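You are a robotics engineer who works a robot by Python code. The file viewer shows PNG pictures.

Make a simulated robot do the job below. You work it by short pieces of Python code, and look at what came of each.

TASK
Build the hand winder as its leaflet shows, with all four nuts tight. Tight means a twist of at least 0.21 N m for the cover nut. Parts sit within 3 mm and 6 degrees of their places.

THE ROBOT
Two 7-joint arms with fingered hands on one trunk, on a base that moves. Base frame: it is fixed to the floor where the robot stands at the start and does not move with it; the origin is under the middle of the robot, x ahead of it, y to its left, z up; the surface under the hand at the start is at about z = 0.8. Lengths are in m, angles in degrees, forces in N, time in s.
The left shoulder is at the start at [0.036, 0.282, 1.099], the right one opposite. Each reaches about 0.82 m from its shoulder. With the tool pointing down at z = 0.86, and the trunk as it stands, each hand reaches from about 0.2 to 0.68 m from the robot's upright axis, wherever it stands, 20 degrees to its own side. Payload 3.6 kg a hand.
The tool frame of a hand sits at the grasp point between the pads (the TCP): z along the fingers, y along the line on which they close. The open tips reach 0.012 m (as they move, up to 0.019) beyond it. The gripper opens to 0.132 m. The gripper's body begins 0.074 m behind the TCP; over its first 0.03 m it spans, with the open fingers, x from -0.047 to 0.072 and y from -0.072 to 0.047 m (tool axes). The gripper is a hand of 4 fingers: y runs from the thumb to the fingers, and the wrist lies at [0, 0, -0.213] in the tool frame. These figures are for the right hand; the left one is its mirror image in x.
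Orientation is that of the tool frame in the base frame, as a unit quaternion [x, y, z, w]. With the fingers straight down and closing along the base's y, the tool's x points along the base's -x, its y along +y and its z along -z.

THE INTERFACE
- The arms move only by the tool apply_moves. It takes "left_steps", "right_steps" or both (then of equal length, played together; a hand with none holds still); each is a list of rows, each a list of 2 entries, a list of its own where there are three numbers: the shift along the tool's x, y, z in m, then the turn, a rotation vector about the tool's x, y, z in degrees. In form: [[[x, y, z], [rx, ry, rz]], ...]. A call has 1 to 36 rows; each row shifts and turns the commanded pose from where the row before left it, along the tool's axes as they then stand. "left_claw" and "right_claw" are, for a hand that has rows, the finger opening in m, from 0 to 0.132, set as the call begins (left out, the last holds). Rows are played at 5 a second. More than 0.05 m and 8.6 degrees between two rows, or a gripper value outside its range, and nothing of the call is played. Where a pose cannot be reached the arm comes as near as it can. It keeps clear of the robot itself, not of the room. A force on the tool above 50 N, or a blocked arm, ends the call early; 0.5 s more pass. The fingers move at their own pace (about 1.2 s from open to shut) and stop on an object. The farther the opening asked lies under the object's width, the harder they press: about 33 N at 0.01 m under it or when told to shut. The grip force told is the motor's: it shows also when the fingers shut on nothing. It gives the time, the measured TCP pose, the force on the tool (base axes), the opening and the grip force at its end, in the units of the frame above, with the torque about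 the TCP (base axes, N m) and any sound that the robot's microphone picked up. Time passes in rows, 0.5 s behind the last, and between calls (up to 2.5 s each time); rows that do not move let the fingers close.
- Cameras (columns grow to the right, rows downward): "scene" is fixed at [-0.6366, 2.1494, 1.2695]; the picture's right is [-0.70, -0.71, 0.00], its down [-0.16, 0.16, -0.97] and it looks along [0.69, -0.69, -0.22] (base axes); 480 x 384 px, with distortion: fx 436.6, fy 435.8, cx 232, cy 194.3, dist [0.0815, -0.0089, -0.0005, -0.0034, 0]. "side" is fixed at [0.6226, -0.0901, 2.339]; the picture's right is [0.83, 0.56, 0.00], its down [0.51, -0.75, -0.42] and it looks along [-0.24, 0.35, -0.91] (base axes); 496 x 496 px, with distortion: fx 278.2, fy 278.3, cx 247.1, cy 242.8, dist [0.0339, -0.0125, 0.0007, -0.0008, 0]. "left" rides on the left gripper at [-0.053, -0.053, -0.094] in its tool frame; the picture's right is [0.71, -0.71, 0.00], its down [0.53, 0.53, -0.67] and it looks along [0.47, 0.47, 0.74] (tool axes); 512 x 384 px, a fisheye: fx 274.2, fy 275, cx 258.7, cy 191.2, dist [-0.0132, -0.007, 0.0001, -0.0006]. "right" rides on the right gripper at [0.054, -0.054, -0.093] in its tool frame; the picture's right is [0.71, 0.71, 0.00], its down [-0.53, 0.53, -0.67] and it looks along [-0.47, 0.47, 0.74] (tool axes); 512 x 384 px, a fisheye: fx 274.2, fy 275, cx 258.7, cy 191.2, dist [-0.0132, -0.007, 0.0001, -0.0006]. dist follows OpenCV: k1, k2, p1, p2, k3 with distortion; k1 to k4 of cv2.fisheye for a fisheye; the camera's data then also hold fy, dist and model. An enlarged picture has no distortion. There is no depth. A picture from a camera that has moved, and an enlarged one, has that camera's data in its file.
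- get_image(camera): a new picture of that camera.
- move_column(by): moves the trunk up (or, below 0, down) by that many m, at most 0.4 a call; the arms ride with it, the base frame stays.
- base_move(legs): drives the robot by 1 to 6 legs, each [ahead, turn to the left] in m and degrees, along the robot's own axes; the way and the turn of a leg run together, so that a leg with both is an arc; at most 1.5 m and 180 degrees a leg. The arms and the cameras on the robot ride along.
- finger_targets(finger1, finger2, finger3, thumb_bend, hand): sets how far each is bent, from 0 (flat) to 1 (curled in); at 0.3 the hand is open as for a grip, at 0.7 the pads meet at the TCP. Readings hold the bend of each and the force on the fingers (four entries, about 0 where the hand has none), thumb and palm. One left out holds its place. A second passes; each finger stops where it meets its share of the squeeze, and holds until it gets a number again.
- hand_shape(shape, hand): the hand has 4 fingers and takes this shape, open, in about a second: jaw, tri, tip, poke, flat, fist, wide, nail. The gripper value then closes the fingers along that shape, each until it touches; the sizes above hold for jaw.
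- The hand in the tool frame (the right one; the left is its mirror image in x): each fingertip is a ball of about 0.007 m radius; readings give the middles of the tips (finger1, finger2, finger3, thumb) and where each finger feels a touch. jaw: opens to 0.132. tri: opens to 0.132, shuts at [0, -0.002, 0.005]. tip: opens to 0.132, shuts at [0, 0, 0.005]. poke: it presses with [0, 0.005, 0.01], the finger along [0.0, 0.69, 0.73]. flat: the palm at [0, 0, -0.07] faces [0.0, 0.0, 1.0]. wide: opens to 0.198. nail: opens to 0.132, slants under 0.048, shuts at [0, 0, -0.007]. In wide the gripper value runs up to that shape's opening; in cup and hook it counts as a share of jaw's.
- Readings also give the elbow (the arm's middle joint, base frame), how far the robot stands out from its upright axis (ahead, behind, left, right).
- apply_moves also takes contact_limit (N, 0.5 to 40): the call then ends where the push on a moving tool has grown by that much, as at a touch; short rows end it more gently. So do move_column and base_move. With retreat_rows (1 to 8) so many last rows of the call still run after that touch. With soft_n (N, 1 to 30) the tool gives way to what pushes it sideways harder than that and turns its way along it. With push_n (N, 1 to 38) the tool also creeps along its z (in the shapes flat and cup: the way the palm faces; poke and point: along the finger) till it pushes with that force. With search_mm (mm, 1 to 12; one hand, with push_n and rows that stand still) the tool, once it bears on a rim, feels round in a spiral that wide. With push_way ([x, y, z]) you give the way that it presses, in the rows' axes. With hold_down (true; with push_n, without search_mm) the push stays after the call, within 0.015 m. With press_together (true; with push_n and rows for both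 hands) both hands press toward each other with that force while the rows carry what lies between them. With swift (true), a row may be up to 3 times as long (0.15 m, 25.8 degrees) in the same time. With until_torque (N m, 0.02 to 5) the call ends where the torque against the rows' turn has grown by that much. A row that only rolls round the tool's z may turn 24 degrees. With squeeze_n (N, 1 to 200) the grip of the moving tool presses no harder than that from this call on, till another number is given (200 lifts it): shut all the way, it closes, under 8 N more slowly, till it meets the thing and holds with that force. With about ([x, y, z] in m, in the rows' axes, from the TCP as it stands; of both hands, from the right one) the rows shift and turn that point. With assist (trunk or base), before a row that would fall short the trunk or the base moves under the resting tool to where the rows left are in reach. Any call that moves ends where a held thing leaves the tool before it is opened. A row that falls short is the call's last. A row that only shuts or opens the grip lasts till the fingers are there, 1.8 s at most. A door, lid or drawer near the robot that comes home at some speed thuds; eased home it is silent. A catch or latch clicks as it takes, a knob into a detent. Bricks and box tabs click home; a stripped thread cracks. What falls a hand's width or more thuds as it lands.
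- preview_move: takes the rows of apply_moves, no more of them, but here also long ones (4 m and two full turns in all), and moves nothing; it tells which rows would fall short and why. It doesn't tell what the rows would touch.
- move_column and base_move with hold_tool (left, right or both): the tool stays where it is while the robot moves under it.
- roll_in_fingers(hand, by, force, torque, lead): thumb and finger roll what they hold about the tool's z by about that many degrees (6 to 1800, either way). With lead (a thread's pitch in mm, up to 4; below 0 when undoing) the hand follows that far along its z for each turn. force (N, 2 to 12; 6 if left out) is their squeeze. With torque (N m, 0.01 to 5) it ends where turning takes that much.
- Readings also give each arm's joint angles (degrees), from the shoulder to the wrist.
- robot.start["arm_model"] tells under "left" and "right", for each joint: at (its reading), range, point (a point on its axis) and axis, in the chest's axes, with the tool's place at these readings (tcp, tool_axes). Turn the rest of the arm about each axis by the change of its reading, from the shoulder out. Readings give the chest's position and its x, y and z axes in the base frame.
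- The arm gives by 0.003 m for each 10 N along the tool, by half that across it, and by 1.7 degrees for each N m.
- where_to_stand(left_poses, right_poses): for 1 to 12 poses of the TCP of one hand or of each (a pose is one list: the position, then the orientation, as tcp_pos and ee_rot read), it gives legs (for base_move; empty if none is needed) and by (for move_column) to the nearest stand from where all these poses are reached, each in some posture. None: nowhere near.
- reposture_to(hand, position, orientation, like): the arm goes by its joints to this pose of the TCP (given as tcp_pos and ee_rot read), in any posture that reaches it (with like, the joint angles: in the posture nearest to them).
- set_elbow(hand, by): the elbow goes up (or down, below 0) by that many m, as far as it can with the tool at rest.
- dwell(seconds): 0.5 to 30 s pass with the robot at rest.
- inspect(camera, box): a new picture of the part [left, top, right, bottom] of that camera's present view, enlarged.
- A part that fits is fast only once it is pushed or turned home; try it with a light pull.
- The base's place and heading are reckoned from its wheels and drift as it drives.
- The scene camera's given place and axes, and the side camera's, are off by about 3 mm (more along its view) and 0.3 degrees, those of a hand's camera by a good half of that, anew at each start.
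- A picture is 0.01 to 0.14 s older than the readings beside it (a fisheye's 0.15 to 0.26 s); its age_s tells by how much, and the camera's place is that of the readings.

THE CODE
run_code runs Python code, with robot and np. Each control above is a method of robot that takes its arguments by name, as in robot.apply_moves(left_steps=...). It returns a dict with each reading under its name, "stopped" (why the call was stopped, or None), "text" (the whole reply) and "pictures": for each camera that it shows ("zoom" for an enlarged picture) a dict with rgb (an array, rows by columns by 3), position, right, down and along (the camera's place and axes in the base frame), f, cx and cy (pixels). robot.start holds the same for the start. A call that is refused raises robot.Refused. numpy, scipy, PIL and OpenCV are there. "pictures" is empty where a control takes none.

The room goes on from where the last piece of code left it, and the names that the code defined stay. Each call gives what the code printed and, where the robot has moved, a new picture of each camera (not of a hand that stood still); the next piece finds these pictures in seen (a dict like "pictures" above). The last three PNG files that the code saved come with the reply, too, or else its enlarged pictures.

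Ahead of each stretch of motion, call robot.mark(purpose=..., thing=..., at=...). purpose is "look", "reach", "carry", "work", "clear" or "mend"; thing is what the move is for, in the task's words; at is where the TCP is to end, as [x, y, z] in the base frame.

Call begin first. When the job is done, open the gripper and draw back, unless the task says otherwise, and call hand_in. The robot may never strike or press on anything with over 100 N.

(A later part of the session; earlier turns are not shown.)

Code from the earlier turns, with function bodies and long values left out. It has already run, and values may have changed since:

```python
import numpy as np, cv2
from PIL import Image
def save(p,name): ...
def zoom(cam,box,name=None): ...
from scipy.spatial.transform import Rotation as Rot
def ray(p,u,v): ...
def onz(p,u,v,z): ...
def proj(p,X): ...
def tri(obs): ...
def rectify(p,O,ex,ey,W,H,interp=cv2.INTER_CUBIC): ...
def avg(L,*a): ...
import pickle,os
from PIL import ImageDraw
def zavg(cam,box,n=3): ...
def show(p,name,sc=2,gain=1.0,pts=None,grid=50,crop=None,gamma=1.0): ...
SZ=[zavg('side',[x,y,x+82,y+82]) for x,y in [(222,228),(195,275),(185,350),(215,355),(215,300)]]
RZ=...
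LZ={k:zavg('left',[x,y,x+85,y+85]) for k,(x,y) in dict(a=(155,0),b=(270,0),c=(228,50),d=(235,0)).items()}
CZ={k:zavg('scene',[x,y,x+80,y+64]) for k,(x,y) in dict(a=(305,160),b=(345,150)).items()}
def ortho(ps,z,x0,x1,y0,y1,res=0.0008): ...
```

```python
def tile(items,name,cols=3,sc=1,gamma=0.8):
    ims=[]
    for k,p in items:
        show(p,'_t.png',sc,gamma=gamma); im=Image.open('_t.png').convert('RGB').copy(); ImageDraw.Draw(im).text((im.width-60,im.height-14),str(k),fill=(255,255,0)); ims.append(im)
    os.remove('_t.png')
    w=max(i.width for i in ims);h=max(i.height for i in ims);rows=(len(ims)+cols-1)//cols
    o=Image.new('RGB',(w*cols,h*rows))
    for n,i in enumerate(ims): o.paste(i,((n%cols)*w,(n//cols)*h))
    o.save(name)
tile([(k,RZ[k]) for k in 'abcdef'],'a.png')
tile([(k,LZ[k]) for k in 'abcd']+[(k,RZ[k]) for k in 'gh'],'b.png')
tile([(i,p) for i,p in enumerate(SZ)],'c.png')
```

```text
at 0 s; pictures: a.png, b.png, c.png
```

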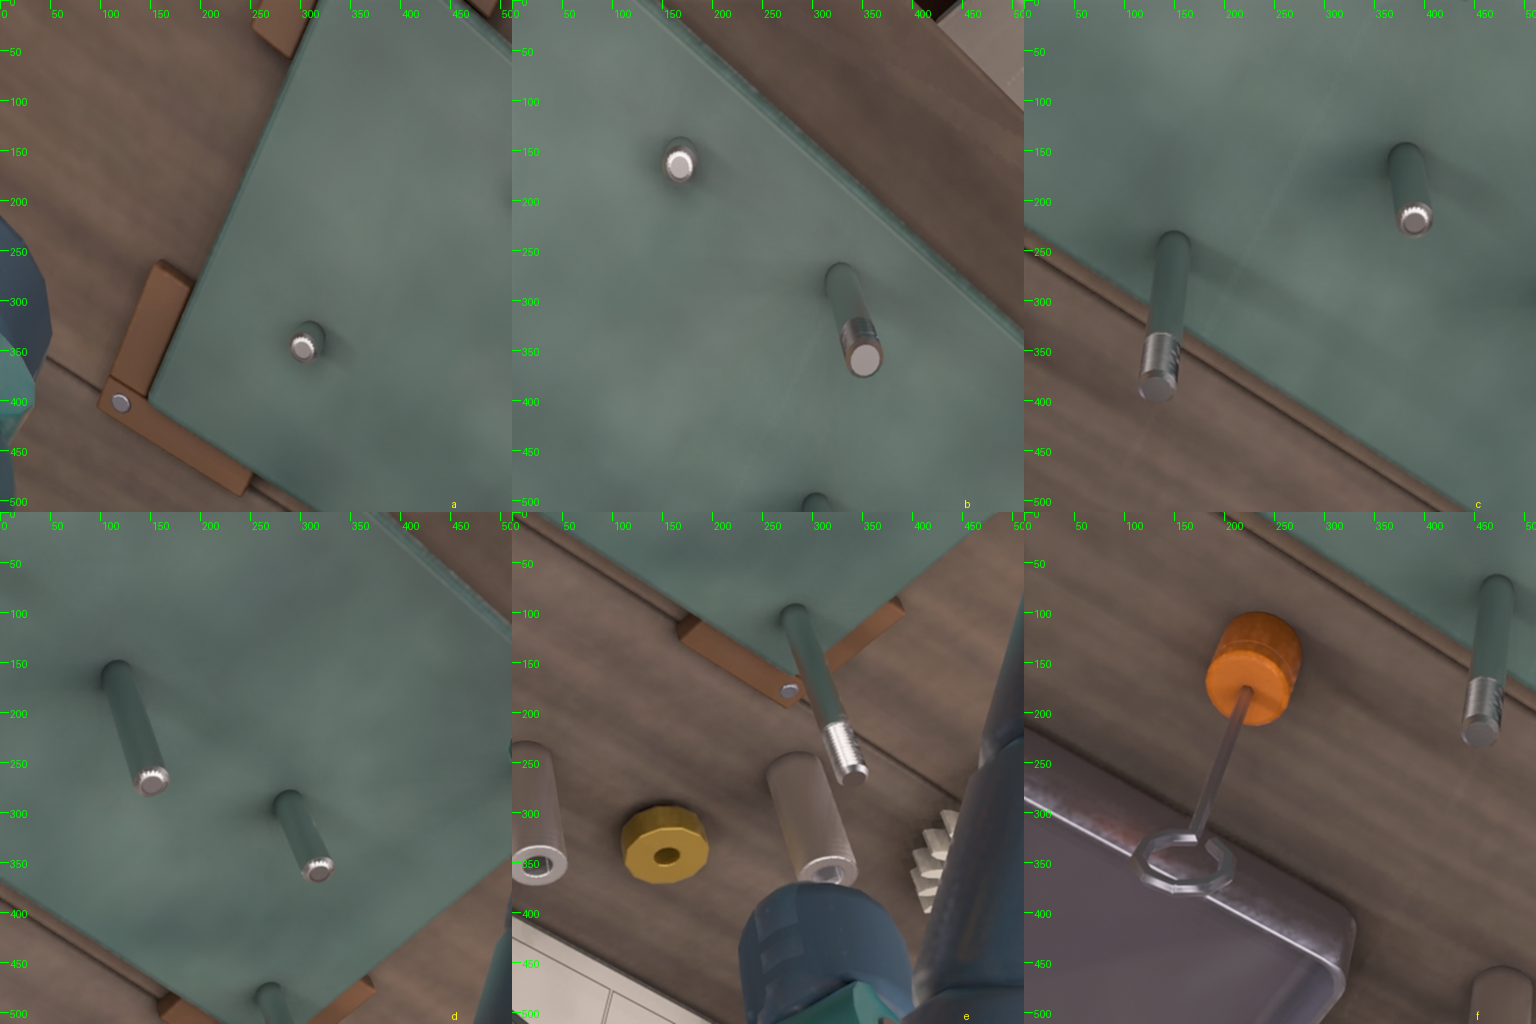

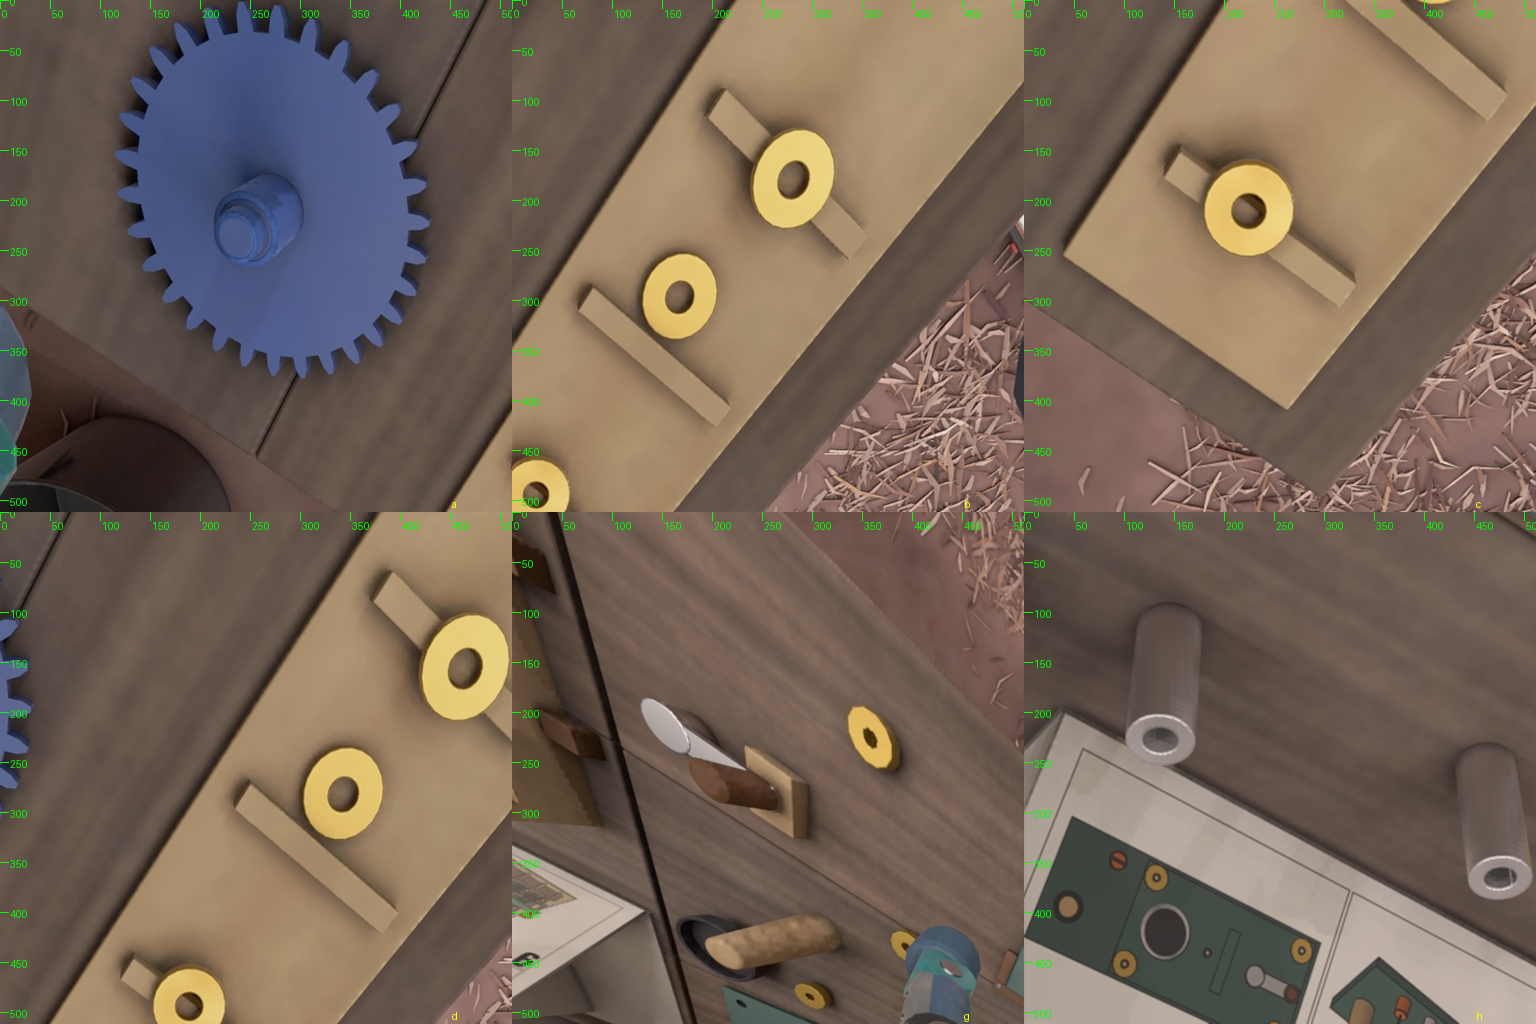

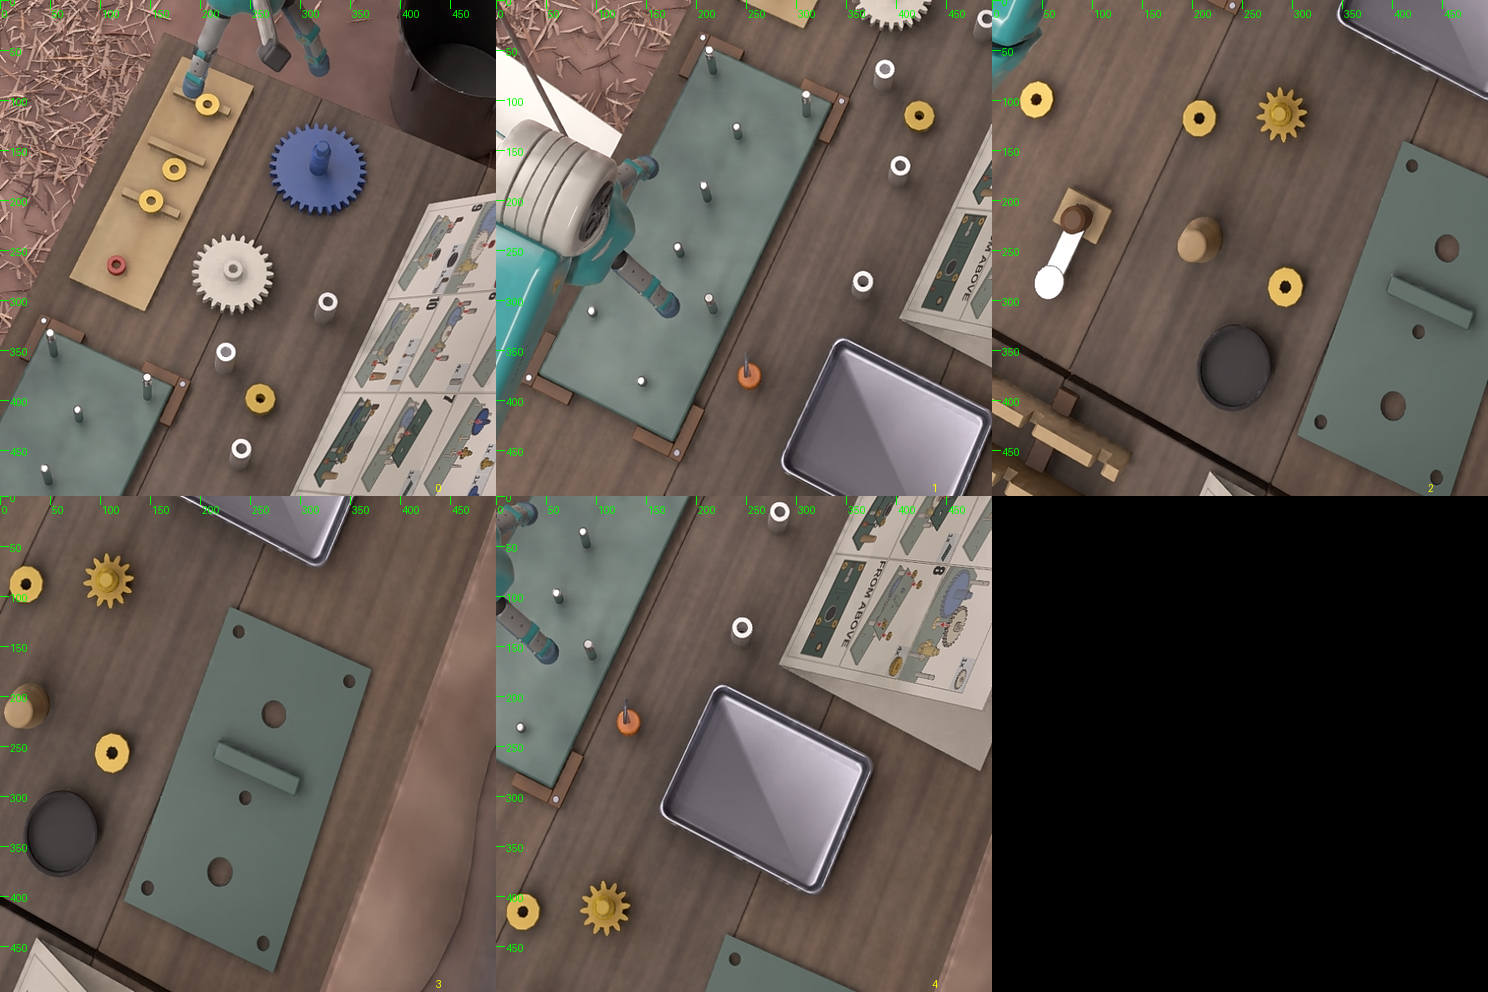

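```python
from scipy.optimize import least_squares
OBS=[]  # (cam, picture meta, name, u, v, sigma)
def meta(p): return {k:v for k,v in p.items() if k!='rgb'}
def add(cam,p,d,s=0.8,sc=1):
    for n,(u,v) in d.items(): OBS.append((cam,meta(p),n,(u+.5)/sc-.5,(v+.5)/sc-.5,s))
add('right',RZ['a'],dict(sFR=(121,403),pPeg=(303,348)))
add('right',RZ['b'],dict(pGuide=(167,165),stD=(353,360)))
add('right',RZ['c'],dict(stC=(133,388),ax3=(391,222)))
add('right',RZ['d'],dict(ax2=(151,271),ax1=(318,360)))
add('right',RZ['e'],dict(sFL=(277,179),stA=(342,265),nut1=(154,343),sp3=(25,354),sp2=(315,363)))
add('right',RZ['h'],dict(sp4=(136,228),sp3=(476,365)))
add('right',RZ['g'],dict(nut4=(358,226),crankhub=(153,214),nut3=(299,483)))
add('left',LZ['a'],dict(blue=(236,238)),1.5)
add('left',LZ['b'],dict(w3=(281,179),w2=(167,297)))
add('left',LZ['c'],dict(w1=(225,211),bNL=(263,408),bFL=(40,255)))
add('side',SZ[0],dict(w1=(207,104),w2=(174,169),w3=(151,201),collar=(116.5,264.5),blue=(322,147),white=(233,268),sp1=(328,301),sp2=(226,352),nut1=(260,398),sp3=(241,448.5),sNL=(43.5,320.5),stB=(50,333),stA=(147,377),sFL=(182.5,384),ax1=(77.5,410),ax2=(44,468),bNL=(183,56),bFL=(253,86),bFR=(145,310),bNR=(70,277)),0.6)
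add('side',SZ[1],dict(ax3=(182,247),stC=(213,297.5),pGuide=(95.5,311),pPeg=(145,381),sFR=(181,453),sNR=(32.5,378),sp4=(367,281.5),guide=(253,376)),0.6)
add('side',SZ[2],dict(nut4=(44,99.5),nut2=(207,118),nut3=(293,287),brass=(288,113),crankhub=(57,282),knob=(83,219),peg=(204,245),drum=(242,367)),0.6)
add('scene',CZ['a'],dict(blue=(365,530),sp1=(353,481),sp2=(711,458),sp3=(647,395),sp4=(750,334),nut1=(577,539),white=(692,569),w1=(824,792),w3=(1025,704),collar=(1133,667),stA=(981,318),ax1=(1204,431),stC=(1217,218),ax2=(1285,326),stB=(1337,357),pPeg=(1386,368),sFL=(847,586),sNL=(1380,656),nut3=(1019,247),nut2=(1295,319),brass=(1083,161),peg=(1260,13),bNL=(948,909),bFL=(623,860),bFR=(1006,657),bNR=(1306,698),guide=(1067,377),drum=(1125,186)),0.6,3)
add('scene',CZ['b'],dict(stD=(846,429),pGuide=(874,587),nut4=(1048,520),sNR=(1029,624),knob=(866,327)),0.6,3)
CAMS=['side','scene','left','right']
CAL={c:np.zeros(6) for c in CAMS}
def corr(p,cam,c=None):
    c=CAL[cam] if c is None else c
    R=np.array([p['right'],p['down'],p['along']]).T
    U,_,Vt=np.linalg.svd(R);R=U@Vt
    q=dict(p); q['position']=np.array(p['position'])+R@c[:3]
    R2=R@Rot.from_rotvec(c[3:]).as_matrix()
    q['right'],q['down'],q['along']=R2[:,0],R2[:,1],R2[:,2]; return q
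GROUPS=[['sp1','sp2','sp3','sp4'],['stA','stB','stC','stD'],['sFL','sFR','sNL','sNR'],['nut1','nut2','nut3','nut4'],['bNL','bFL','bFR','bNR'],['w1','w3'],['pPeg','pGuide']]
def BA():
    names=sorted({o[2] for o in OBS}); P0={}
    for n in names:
        ob=[(o[1],o[3],o[4]) for o in OBS if o[2]==n]
        P0[n]=tri(ob)[0] if len(ob)>1 else onz(*ob[0],0.82)
    x0=np.concatenate([CAL[c] for c in CAMS]+[P0[n] for n in names])
    def res(x,v=False):
        r=[];P={n:x[24+3*i:27+3*i] for i,n in enumerate(names)}
        for i,c in enumerate(CAMS):
            s=[.003,.003,.005]+[np.radians(.3)]*3 if i<2 else [.0018]*3+[np.radians(.18)]*3
            r+=list(x[6*i:6*i+6]/s)
        for cam,p,n,u,vv,s in OBS:
            i=CAMS.index(cam); e=(proj(corr(p,cam,x[6*i:6*i+6]),P[n])-[u,vv])
            if v and np.abs(e).max()>1.3: print(cam,n,e.round(1))
            r+=list(e/s)
        for g in GROUPS:
            z=np.array([P[n][2] for n in g if n in P]); r+=list((z-z.mean())/0.0002)
        return np.array(r)
    s=least_squares(res,x0,x_scale=0.001,loss='soft_l1'); res(s.x,True)
    for i,c in enumerate(CAMS): CAL[c]=s.x[6*i:6*i+6].copy(); print(c,(CAL[c][:3]*1000).round(1),np.degrees(CAL[c][3:]).round(2))
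    return {n:s.x[24+3*i:27+3*i].copy() for i,n in enumerate(names)}
P=BA()
np.set_printoptions(suppress=True,precision=4,linewidth=160)
for n,v in P.items(): print(n,v)
```

```text
scene peg [-2.4  0. ]
side [-0.8  0.1  0.8] [0.04 0.02 0.02]
scene [ 0.2 -0.3 -4.4] [0.08 0.36 0.17]
left [ 1.2 -1.5  0.1] [ 0.   -0.    0.09]
right [0.3 2.8 0.3] [-0.01  0.04 -0.1 ]
ax1 [0.3569 0.182  0.8457]
ax2 [0.3667 0.1201 0.8655]
ax3 [0.3753 0.0672 0.8456]
bFL [0.3056 0.5581 0.8038]
bFR [0.3469 0.3034 0.8039]
bNL [0.228  0.5455 0.8039]
bNR [0.2693 0.2904 0.8038]
blue [0.4065 0.5173 0.862 ]
brass [ 0.5536 -0.113   0.8622]
collar [0.3006 0.3233 0.8123]
crankhub [ 0.4716 -0.3149  0.8211]
drum [ 0.6259 -0.2795  0.8255]
guide [0.4859 0.0159 0.82  ]
knob [ 0.4646 -0.2644  0.8583]
nut1 [0.4839 0.2908 0.813 ]
nut2 [ 0.4988 -0.1541  0.813 ]
nut3 [ 0.6274 -0.2139  0.813 ]
nut4 [ 0.3793 -0.2184  0.813 ]
pGuide [ 0.3422 -0.0174  0.8254]
pPeg [ 0.4125 -0.0394  0.8253]
peg [ 0.555  -0.2224  0.8976]
sFL [0.4164 0.2639 0.8062]
sFR [ 0.47   -0.0686  0.8062]
sNL [0.274  0.2408 0.8061]
sNR [ 0.3278 -0.0916  0.8062]
sp1 [0.4893 0.3953 0.844 ]
sp2 [0.4377 0.3016 0.844 ]
sp3 [0.4972 0.2355 0.844 ]
sp4 [0.525  0.1334 0.844 ]
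stA [0.3966 0.2344 0.8787]
stB [0.3023 0.219  0.8787]
stC [0.4273 0.0441 0.8787]
stD [0.3328 0.029  0.8787]
w1 [0.2808 0.5105 0.8161]
w2 [0.2907 0.437  0.8083]
w3 [0.2923 0.3941 0.8161]
white [0.3975 0.3769 0.8315]
at 0 s; pictures: none, as the robot has not moved
```

```python
from scipy.ndimage import map_coordinates, gaussian_filter
def circ(c,r,n=120,a0=0,a1=360):
    t=np.radians(np.linspace(a0,a1,n,endpoint=False)); return np.array(c)+r*np.stack([np.cos(t),np.sin(t),0*t],-1)
def sample(p,X,sig=0.7):
    a=np.asarray(p['rgb'],float); a=gaussian_filter(a,(sig,sig,0)); m=proj(p,X)
    return np.stack([map_coordinates(a[...,k],[m[...,1],m[...,0]],order=1,cval=np.nan) for k in range(3)],-1)
def fitc(p,c,r,w=0.0015,n=72,fixr=False,a0=0,a1=360,it=3,ex=None,ey=None):
    c=np.array(c,float); ex=np.array([1.,0,0]) if ex is None else ex; ey=np.array([0,1.,0]) if ey is None else ey
    t=np.radians(np.linspace(a0,a1,n,endpoint=False)); D=np.cos(t)[:,None]*ex+np.sin(t)[:,None]*ey
    for k in range(it):
        s=np.linspace(-w,w,61); X=c+D[:,None,:]*(r+s)[None,:,None]
        I=sample(p,X); g=np.linalg.norm(np.gradient(I,axis=1),axis=-1); g=np.nan_to_num(g)
        g=g*np.exp(-0.5*(s/w)**2)[None]
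        j=g.argmax(1); e=s[j]; ok=g.max(1)>0.25*np.median(g.max(1))
        A=np.stack([np.cos(t),np.sin(t),np.ones(n)*(0 if fixr else 1)],-1)
        sol=least_squares(lambda x:(A[ok]@x-e[ok]),np.zeros(3),loss='cauchy',f_scale=w/10,x_scale=1e-3).x
        c=c+sol[0]*ex+sol[1]*ey; r=r+(0 if fixr else sol[2]); rs=np.median(np.abs(A@sol-e)); w*=0.7
    return c,r,rs
def topview(p,c,half=0.03,res=0.0001):
    n=int(2*half/res); yy,xx=np.meshgrid(c[1]+half-(np.arange(n)+.5)*res,c[0]+half-(np.arange(n)+.5)*res)
    m=proj(p,np.stack([xx,yy,np.full_like(xx,c[2])],-1)).astype(np.float32)
    a=cv2.remap(np.asarray(p['rgb']),m[...,0],m[...,1],cv2.INTER_CUBIC)
    im=Image.fromarray(a); d=ImageDraw.Draw(im)
    d.line([(n/2-6,n/2),(n/2+6,n/2)],fill=(255,0,255)); d.line([(n/2,n/2-6),(n/2,n/2+6)],fill=(255,0,255))
    for k in np.arange(-100,101,5):
        u=n/2+k*0.001/res
        if 0<=u<n:
            d.line([(u,0),(u,6)],fill=(0,255,0)); d.line([(0,u),(6,u)],fill=(0,255,0))
            if k%10==0: d.text((u+1,6),str(-k),fill=(0,255,0)); d.text((8,u-4),str(-k),fill=(0,255,0))
    return im
def mont(ims,name,cols=3):
    w=max(i.width for i in ims);h=max(i.height for i in ims);rows=(len(ims)+cols-1)//cols
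    o=Image.new('RGB',(w*cols,h*rows))
    for n,i in enumerate(ims): o.paste(i,((n%cols)*w,(n//cols)*h))
    o.save(name)
def elev(p,c,hw=0.05,z0=0.79,z1=0.91,res=0.0002):
    d=np.array(c)-p['position']; d[2]=0; d/=np.linalg.norm(d); e=np.array([d[1],-d[0],0])
    W=int(2*hw/res);H=int((z1-z0)/res); ss,zz=np.meshgrid(-hw+(np.arange(W)+.5)*res,z1-(np.arange(H)+.5)*res)
    X=np.array([c[0],c[1],0])+ss[...,None]*e+zz[...,None]*np.array([0,0,1.])
    m=proj(p,X).astype(np.float32); a=cv2.remap(np.asarray(p['rgb']),m[...,0],m[...,1],cv2.INTER_CUBIC)
    a=(255*(a/255.)**0.75).astype(np.uint8)
    im=Image.fromarray(a); dr=ImageDraw.Draw(im)
    for z in np.arange(np.ceil(z0*200)/200,z1,0.005):
        v=(z1-z)/res; dr.line([(0,v),(6,v)],fill=(0,255,0)); dr.line([(W/2-2,v),(W/2+2,v)],fill=(0,255,0))
        if round(z*1000)%10==0: dr.text((8,v-4),'%d'%round(z*1000),fill=(0,255,0))
    for k in np.arange(-100,101,5):
        u=W/2+k*0.001/res
        if 0<=u<W:
            dr.line([(u,0),(u,6)],fill=(0,255,0))
            if k%10==0: dr.text((u+1,6),str(k),fill=(0,255,0))
    return im
Lb,Lc,La=[corr(LZ[k],'left') for k in 'bca']
for n,p in (('w1',Lc),('w2',Lb),('w3',Lb)):
    print(n,fitc(p,P[n],0.0115),fitc(p,P[n],0.0045))
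Rh=corr(RZ['h'],'right');Re=corr(RZ['e'],'right')
print('sp4',fitc(Rh,P['sp4'],0.0085),fitc(Rh,P['sp4'],0.0045))
print('nut1',fitc(Re,P['nut1'],0.013),fitc(Re,P['nut1'],0.004))
Rc=corr(RZ['c'],'right');Rd=corr(RZ['d'],'right');Rb=corr(RZ['b'],'right')
print('ax3',fitc(Rc,P['ax3']-[0,0,.001],0.004),'stD',fitc(Rb,P['stD']-[0,0,.001],0.004))
S0=corr(SZ[0],'side');S2=corr(SZ[2],'side');S3=corr(SZ[3],'side');S1=corr(SZ[1],'side')
print('collar',fitc(S0,P['collar'],0.009),fitc(S0,P['collar'],0.004))
Ca=corr(CZ['a'],'scene');Cb=corr(CZ['b'],'scene')
mont([elev(Ca,P['blue']),elev(Ca,P['white']),elev(Ca,P['brass']),elev(Cb,P['ax1']),elev(Cb,P['nut4']),elev(Ca,P['drum'])],'a.png')
mont([topview(La,[.4065,.5173,.810],.055,.0002),topview(La,P['blue'],.02,.00008),topview(S0,P['white']-[0,0,.009],.055,.0002),topview(S2,P['brass'],.03,.00012),topview(S2,P['crankhub']+[0,.025,0],.055,.0002),topview(S2,P['drum'],.04,.00016)],'b.png')
mont([topview(S3,[.735,-.16,.805],.13,.0003)],'c.png',1)
```

```text
w1 (array([0.281 , 0.5105, 0.8161]), np.float64(0.011684780606106691), np.float64(2.5821632122869953e-05)) (array([0.281 , 0.5106, 0.8161]), np.float64(0.004640592777919033), np.float64(2.401245353022928e-05))
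w2 (array([0.2907, 0.437 , 0.8083]), np.float64(0.011701202807476071), np.float64(2.9083518600295932e-05)) (array([0.2907, 0.437 , 0.8083]), np.float64(0.004652888143330224), np.float64(2.2319615767975158e-05))
w3 (array([0.2921, 0.3942, 0.8161]), np.float64(0.011666130192092353), np.float64(3.165005139596525e-05)) (array([0.2921, 0.3942, 0.8161]), np.float64(0.004659292988733958), np.float64(2.4543519113106574e-05))
sp4 (array([0.525 , 0.1333, 0.844 ]), np.float64(0.008946036305940217), np.float64(5.411424737204543e-05)) (array([0.525 , 0.1333, 0.844 ]), np.float64(0.004496236238533447), np.float64(4.3285534450104266e-05))
nut1 (array([0.484 , 0.2911, 0.813 ]), np.float64(0.013675759948908985), np.float64(6.788296413208619e-05)) (array([0.484 , 0.2911, 0.813 ]), np.float64(0.004172510166394041), np.float64(4.543181335202394e-05))
ax3 (array([0.3753, 0.067 , 0.8446]), np.float64(0.002724160845988935), np.float64(5.93906035967062e-05)) stD (array([0.3329, 0.0292, 0.8777]), np.float64(0.0029886756474383548), np.float64(1.3986985570727924e-05))
collar (array([0.2999, 0.3237, 0.8123]), np.float64(0.008980362130167837), np.float64(5.856653635357014e-05)) (array([0.3001, 0.3235, 0.8123]), np.float64(0.004280935453543426), np.float64(3.217266802479423e-05))
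at 0 s; pictures: a.png, b.png, c.png
```

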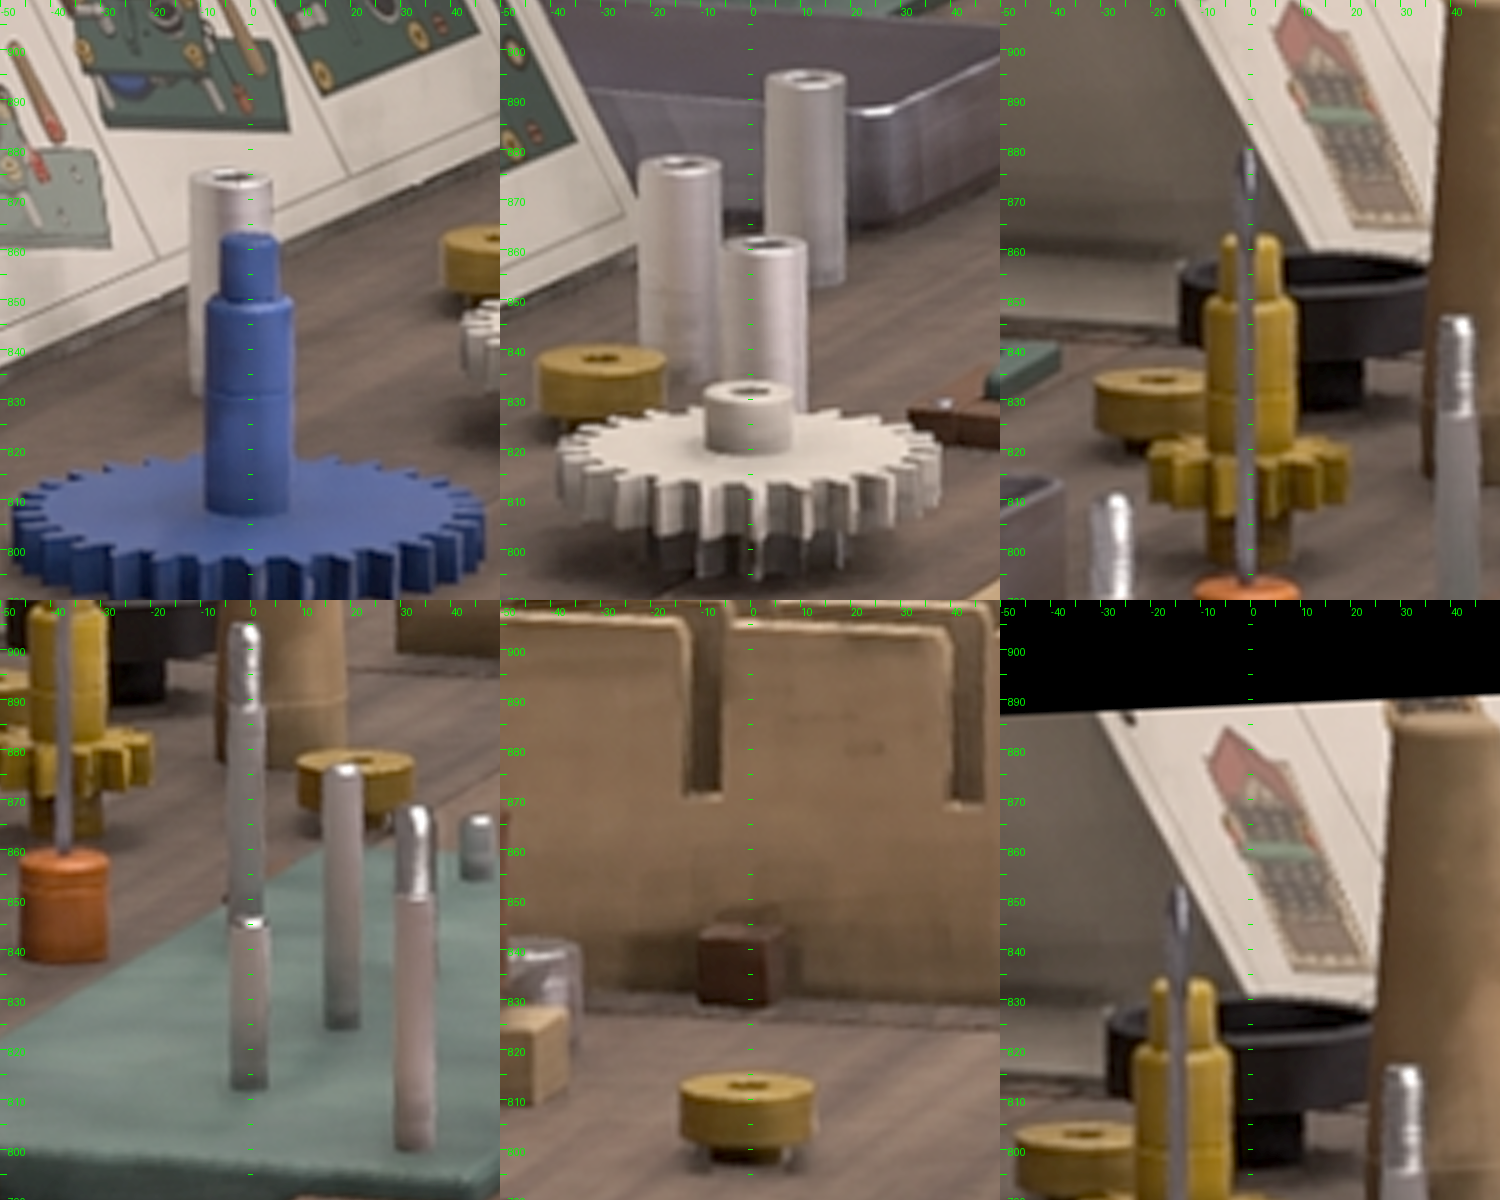

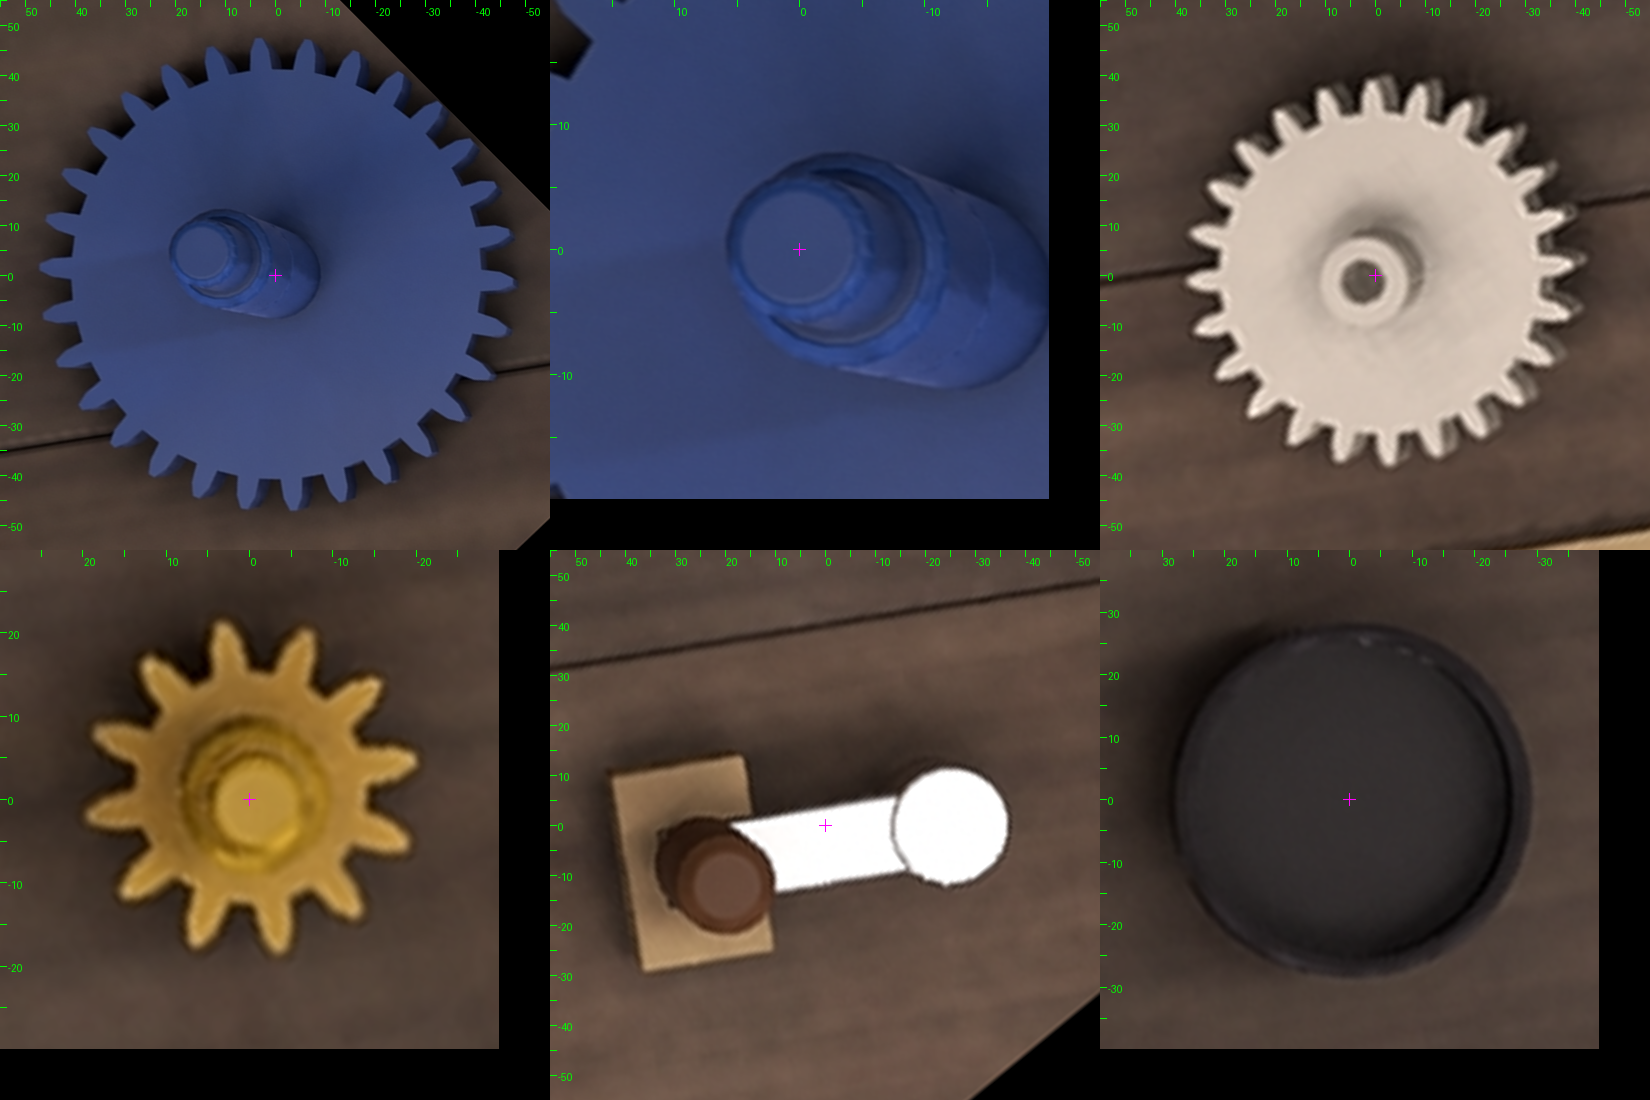

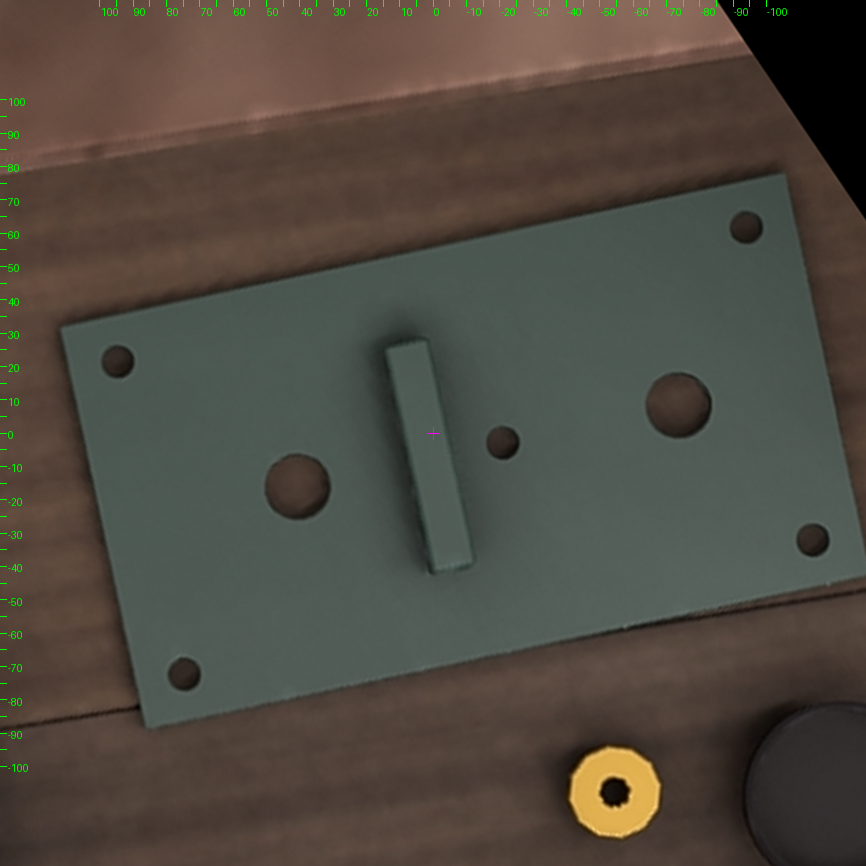

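```python
def Rdown(yaw):  # tool pointing down; yaw in degrees about base z (0: tool y along base y)
    return Rot.from_euler('z',yaw,degrees=True)*Rot.from_quat([0,1,0,0])
def pose(p,yaw): return [float(v) for v in p]+[float(v) for v in Rdown(yaw).as_quat()]
BY=np.degrees(np.arctan2(P['stC'][0]-P['stA'][0],P['stA'][1]-P['stC'][1])); print('bench yaw',BY)
def wts(**k):
    r=robot.where_to_stand(**k); return r['text']
print(wts(right_poses=[pose([.727,-.158,.82],11)]))
print(wts(right_poses=[pose([.727,-.158,.82],11),pose([.364,.14,.90],9)]))
print(wts(right_poses=[pose([.627,-.214,.81],0),pose([.626,-.28,.82],0)]))
print(wts(right_poses=[pose([.554,-.113,.84],9),pose([.375,.067,.86],9),pose([.375,.067,.93],9)]))
print(wts(left_poses=[pose([.281,.51,.815],9),pose([.375,.067,.82],9),pose([.357,.182,.82],9),pose([.333,.029,.85],9),pose([.333,.029,.93],9),pose([.525,.133,.84],9)]))
print(robot.start['text'])
```

```text
bench yaw 9.146616485598198
legs: [[0.15, 0.0], [0.0, 15.0]]
by: 0.0
legs: [[0.0, 26.6], [0.1677, 0.0], [0.0, -11.6]]
by: 0.0
legs: [[0.0, -26.6], [0.1677, 0.0], [0.0, 26.6]]
by: 0.0
legs: [[0.075, 0.0]]
by: 0.0
legs: [[0.0, -15.0]]
by: 0.0
clock: 0.0
left_tcp_pos: [0.327, 0.4797, 1.1028]
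left_ee_rot: [0.0, 1.0, 0.0, 0.0]
left_ft_force: [-0.5, 0.5, -0.2]
left_moment: [0.0, 0.02, 0.0]
left_width: 0.1322
left_finger_force: 0.2
left_shape: jaw
left_bend: [0.3, 0.3, 0.3, 0.3]
left_finger forces: [0.1, 0.1, 0.0, 0.0, 0.1, 0.0]
left_fingertips: [[-0.0734, 0.0001, 0.004], [0.0006, 0.0738, 0.0048], [0.0731, -0.0004, 0.0041], [-0.0005, -0.0731, 0.0053]]
left_joint angles: [16.2, 117.1, 6.4, 104.9, -58.3, 100.8, -68.8]
left_elbow: [0.057, 0.5573, 1.2479]
right_tcp_pos: [0.3541, 0.0071, 1.052]
right_ee_rot: [0.0, 1.0, 0.0, 0.0]
right_ft_force: [-0.1, 0.4, -0.5]
right_moment: [0.05, -0.02, 0.02]
right_width: 0.1318
right_finger_force: 0.1
right_shape: jaw
right_bend: [0.3, 0.3, 0.3, 0.3]
right_finger forces: [0.0, 0.1, 0.0, 0.1, 0.0, 0.0]
right_fingertips: [[0.072, -0.0005, 0.005], [-0.0005, 0.072, 0.0049], [-0.0717, -0.0001, 0.0054], [-0.0001, -0.0724, 0.0052]]
right_joint angles: [94.2, 19.4, -47.1, 97.7, 95.7, -115.2, 8.5]
right_elbow: [0.3619, -0.2535, 1.1386]
trunk travel left (down, up): [-0.375, 0.301]
robot x, y, heading: [-0.0029, 0.0003, -0.0]
stands out: [0.435, 0.25, 0.631, 0.345]
chest position: [0.0103, 0.0003, 1.0977]
chest axes: [[0.9987, 0.0, -0.05], [0.0, 1.0, -0.0001], [0.05, 0.0001, 0.9987]]
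at 0 s; pictures: scene, side
```

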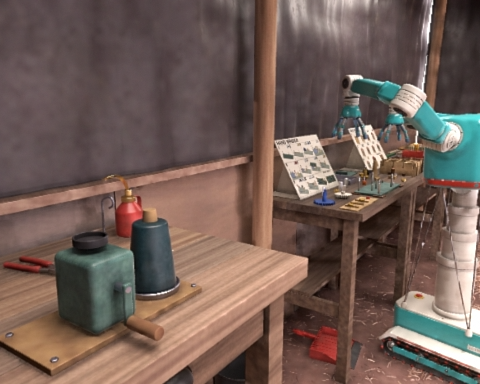

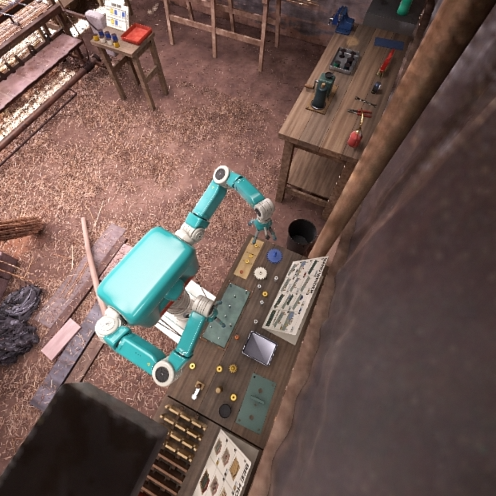

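```python
ST=dict(robot.start)
def cur(h): return np.array(ST[h+'_tcp_pos'],float),Rot.from_quat(ST[h+'_ee_rot'])
def rel_rows(p0,R0,poses):
    rows=[]
    for p,R in poses:
        rows.append([[float(v) for v in R0.inv().apply(np.array(p)-p0)],[float(v) for v in (R0.inv()*R).as_rotvec(degrees=True)]]); p0,R0=np.array(p),R
    return rows
def prev(h,poses):
    r=robot.preview_move(**{h+'_steps':rel_rows(*cur(h),poses)}); return r['text']
for n,p in dict(ax1=[.357,.182,.82],ax3=[.375,.067,.82],ax3h=[.375,.067,.89],stD=[.333,.029,.85],stDh=[.333,.029,.93],stC=[.427,.044,.85],sp4=[.525,.133,.835],w1=[.281,.51,.815]).items():
    print('L',n,prev('left',[([.33,.4,.95],Rdown(9)),(p,Rdown(9))]))
for n,p in dict(brass=[.554,-.113,.84],nut3=[.627,-.214,.81],drum=[.626,-.28,.82],cover=[.727,-.158,.82],peg=[.555,-.222,.88],stA=[.397,.234,.87],stB=[.302,.219,.87],cov=[.364,.14,.92]).items():
    print('R',n,prev('right',[([.42,-.05,.97],Rdown(9)),(p,Rdown(9))]))
```

```text
L ax1 left hand would fall short: row 2 (row 2: joint 1, 2 at its end (1 is at the shoulder); short by 0.092 m and 0.0 degrees; another posture of the arm reaches the last pose; with assist the robot looks for a place from which the rows are in reach)
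left fingertips at the last pose, as now bent (base frame): [[0.428, 0.193, 0.816], [0.344, 0.253, 0.816], [0.283, 0.17, 0.816], [0.367, 0.109, 0.816]]
L ax3 left hand would fall short: row 2 (row 2: joint 1, 2 at its end (1 is at the shoulder); short by 0.195 m and 0.0 degrees; the last pose is in reach with the trunk moved by 0.05 m; with assist the robot looks for a place from which the rows are in reach)
left fingertips at the last pose, as now bent (base frame): [[0.446, 0.078, 0.816], [0.362, 0.138, 0.816], [0.301, 0.055, 0.816], [0.385, -0.006, 0.816]]
L ax3h left hand would fall short: row 2 (row 2: joint 1, 2 at its end (1 is at the shoulder); short by 0.169 m and 0.0 degrees; the last pose is in reach with the trunk moved by 0.1 m; with assist the robot looks for a place from which the rows are in reach)
left fingertips at the last pose, as now bent (base frame): [[0.446, 0.078, 0.886], [0.362, 0.138, 0.886], [0.301, 0.055, 0.886], [0.385, -0.006, 0.886]]
L stD left hand would fall short: row 2 (row 2: joint 1, 2 at its end (1 is at the shoulder); short by 0.208 m and 0.0 degrees; the last pose is in reach with the trunk moved by 0.05 m; with assist the robot looks for a place from which the rows are in reach)
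left fingertips at the last pose, as now bent (base frame): [[0.404, 0.039, 0.846], [0.32, 0.1, 0.846], [0.259, 0.017, 0.846], [0.343, -0.044, 0.846]]
L stDh left hand would fall short: row 2 (row 2: joint 1, 2 at its end (1 is at the shoulder); short by 0.185 m and 0.0 degrees; the last pose is in reach with the trunk moved by 0.15 m; with assist the robot looks for a place from which the rows are in reach)
left fingertips at the last pose, as now bent (base frame): [[0.404, 0.039, 0.926], [0.32, 0.1, 0.926], [0.259, 0.017, 0.926], [0.343, -0.044, 0.926]]
L stC left hand would fall short: row 2 (row 2: joint 1, 2 at its end (1 is at the shoulder); short by 0.22 m and 0.0 degrees; the last pose is in reach with the trunk moved by 0.05 m; with assist the robot looks for a place from which the rows are in reach)
left fingertips at the last pose, as now bent (base frame): [[0.498, 0.054, 0.846], [0.414, 0.115, 0.846], [0.353, 0.032, 0.846], [0.437, -0.029, 0.846]]
L sp4 left hand would fall short: row 2 (row 2: joint 1, 2 at its end (1 is at the shoulder); short by 0.202 m and 0.0 degrees; another posture of the arm reaches the last pose; with assist the robot looks for a place from which the rows are in reach)
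left fingertips at the last pose, as now bent (base frame): [[0.596, 0.144, 0.831], [0.512, 0.204, 0.831], [0.451, 0.121, 0.831], [0.535, 0.06, 0.831]]
L w1 every row is in reach
left fingertips at the last pose, as now bent (base frame): [[0.352, 0.52, 0.811], [0.268, 0.581, 0.811], [0.207, 0.498, 0.811], [0.291, 0.437, 0.811]]
R brass every row is in reach
right fingertips at the last pose, as now bent (base frame): [[0.482, -0.125, 0.836], [0.542, -0.043, 0.836], [0.625, -0.103, 0.836], [0.565, -0.186, 0.836]]
R nut3 every row is in reach
right fingertips at the last pose, as now bent (base frame): [[0.555, -0.226, 0.806], [0.615, -0.144, 0.806], [0.698, -0.204, 0.806], [0.638, -0.287, 0.806]]
R drum every row is in reach
right fingertips at the last pose, as now bent (base frame): [[0.554, -0.292, 0.816], [0.614, -0.21, 0.816], [0.697, -0.27, 0.816], [0.637, -0.353, 0.816]]
R cover right hand would fall short: row 2 (row 2: the arm is stretched; short by 0.107 m and 0.0 degrees; no clear posture reaches the last pose from here; it does with the base 0.2 m ahead and 0.0 to the left; with assist the robot looks for a place from which the rows are in reach)
right fingertips at the last pose, as now bent (base frame): [[0.655, -0.17, 0.816], [0.715, -0.088, 0.816], [0.798, -0.148, 0.816], [0.738, -0.231, 0.816]]
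R peg every row is in reach
right fingertips at the last pose, as now bent (base frame): [[0.483, -0.234, 0.876], [0.543, -0.152, 0.876], [0.626, -0.212, 0.876], [0.566, -0.295, 0.876]]
R stA right hand would fall short: row 2 (row 2: the arm would meet the robot's body; short by 0.101 m and 0.0 degrees; no clear posture reaches the last pose from here; it does with the tool turned by [30.0, 5.0, 0.0] degrees about the base axes; with assist the robot looks for a place from which the rows are in reach)
right fingertips at the last pose, as now bent (base frame): [[0.325, 0.222, 0.866], [0.385, 0.304, 0.866], [0.468, 0.244, 0.866], [0.408, 0.161, 0.866]]
R stB right hand would fall short: row 2 (row 2: the arm would meet the robot's body; short by 0.083 m and 0.0 degrees; no clear posture reaches the last pose from here; it does with the tool turned by [30.0, 5.0, 0.0] degrees about the base axes; with assist the robot looks for a place from which the rows are in reach)
right fingertips at the last pose, as now bent (base frame): [[0.23, 0.207, 0.866], [0.29, 0.289, 0.866], [0.373, 0.229, 0.866], [0.313, 0.146, 0.866]]
R cov every row is in reach
right fingertips at the last pose, as now bent (base frame): [[0.292, 0.128, 0.916], [0.352, 0.21, 0.916], [0.435, 0.15, 0.916], [0.375, 0.067, 0.916]]
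at 0 s; pictures: scene, side
```

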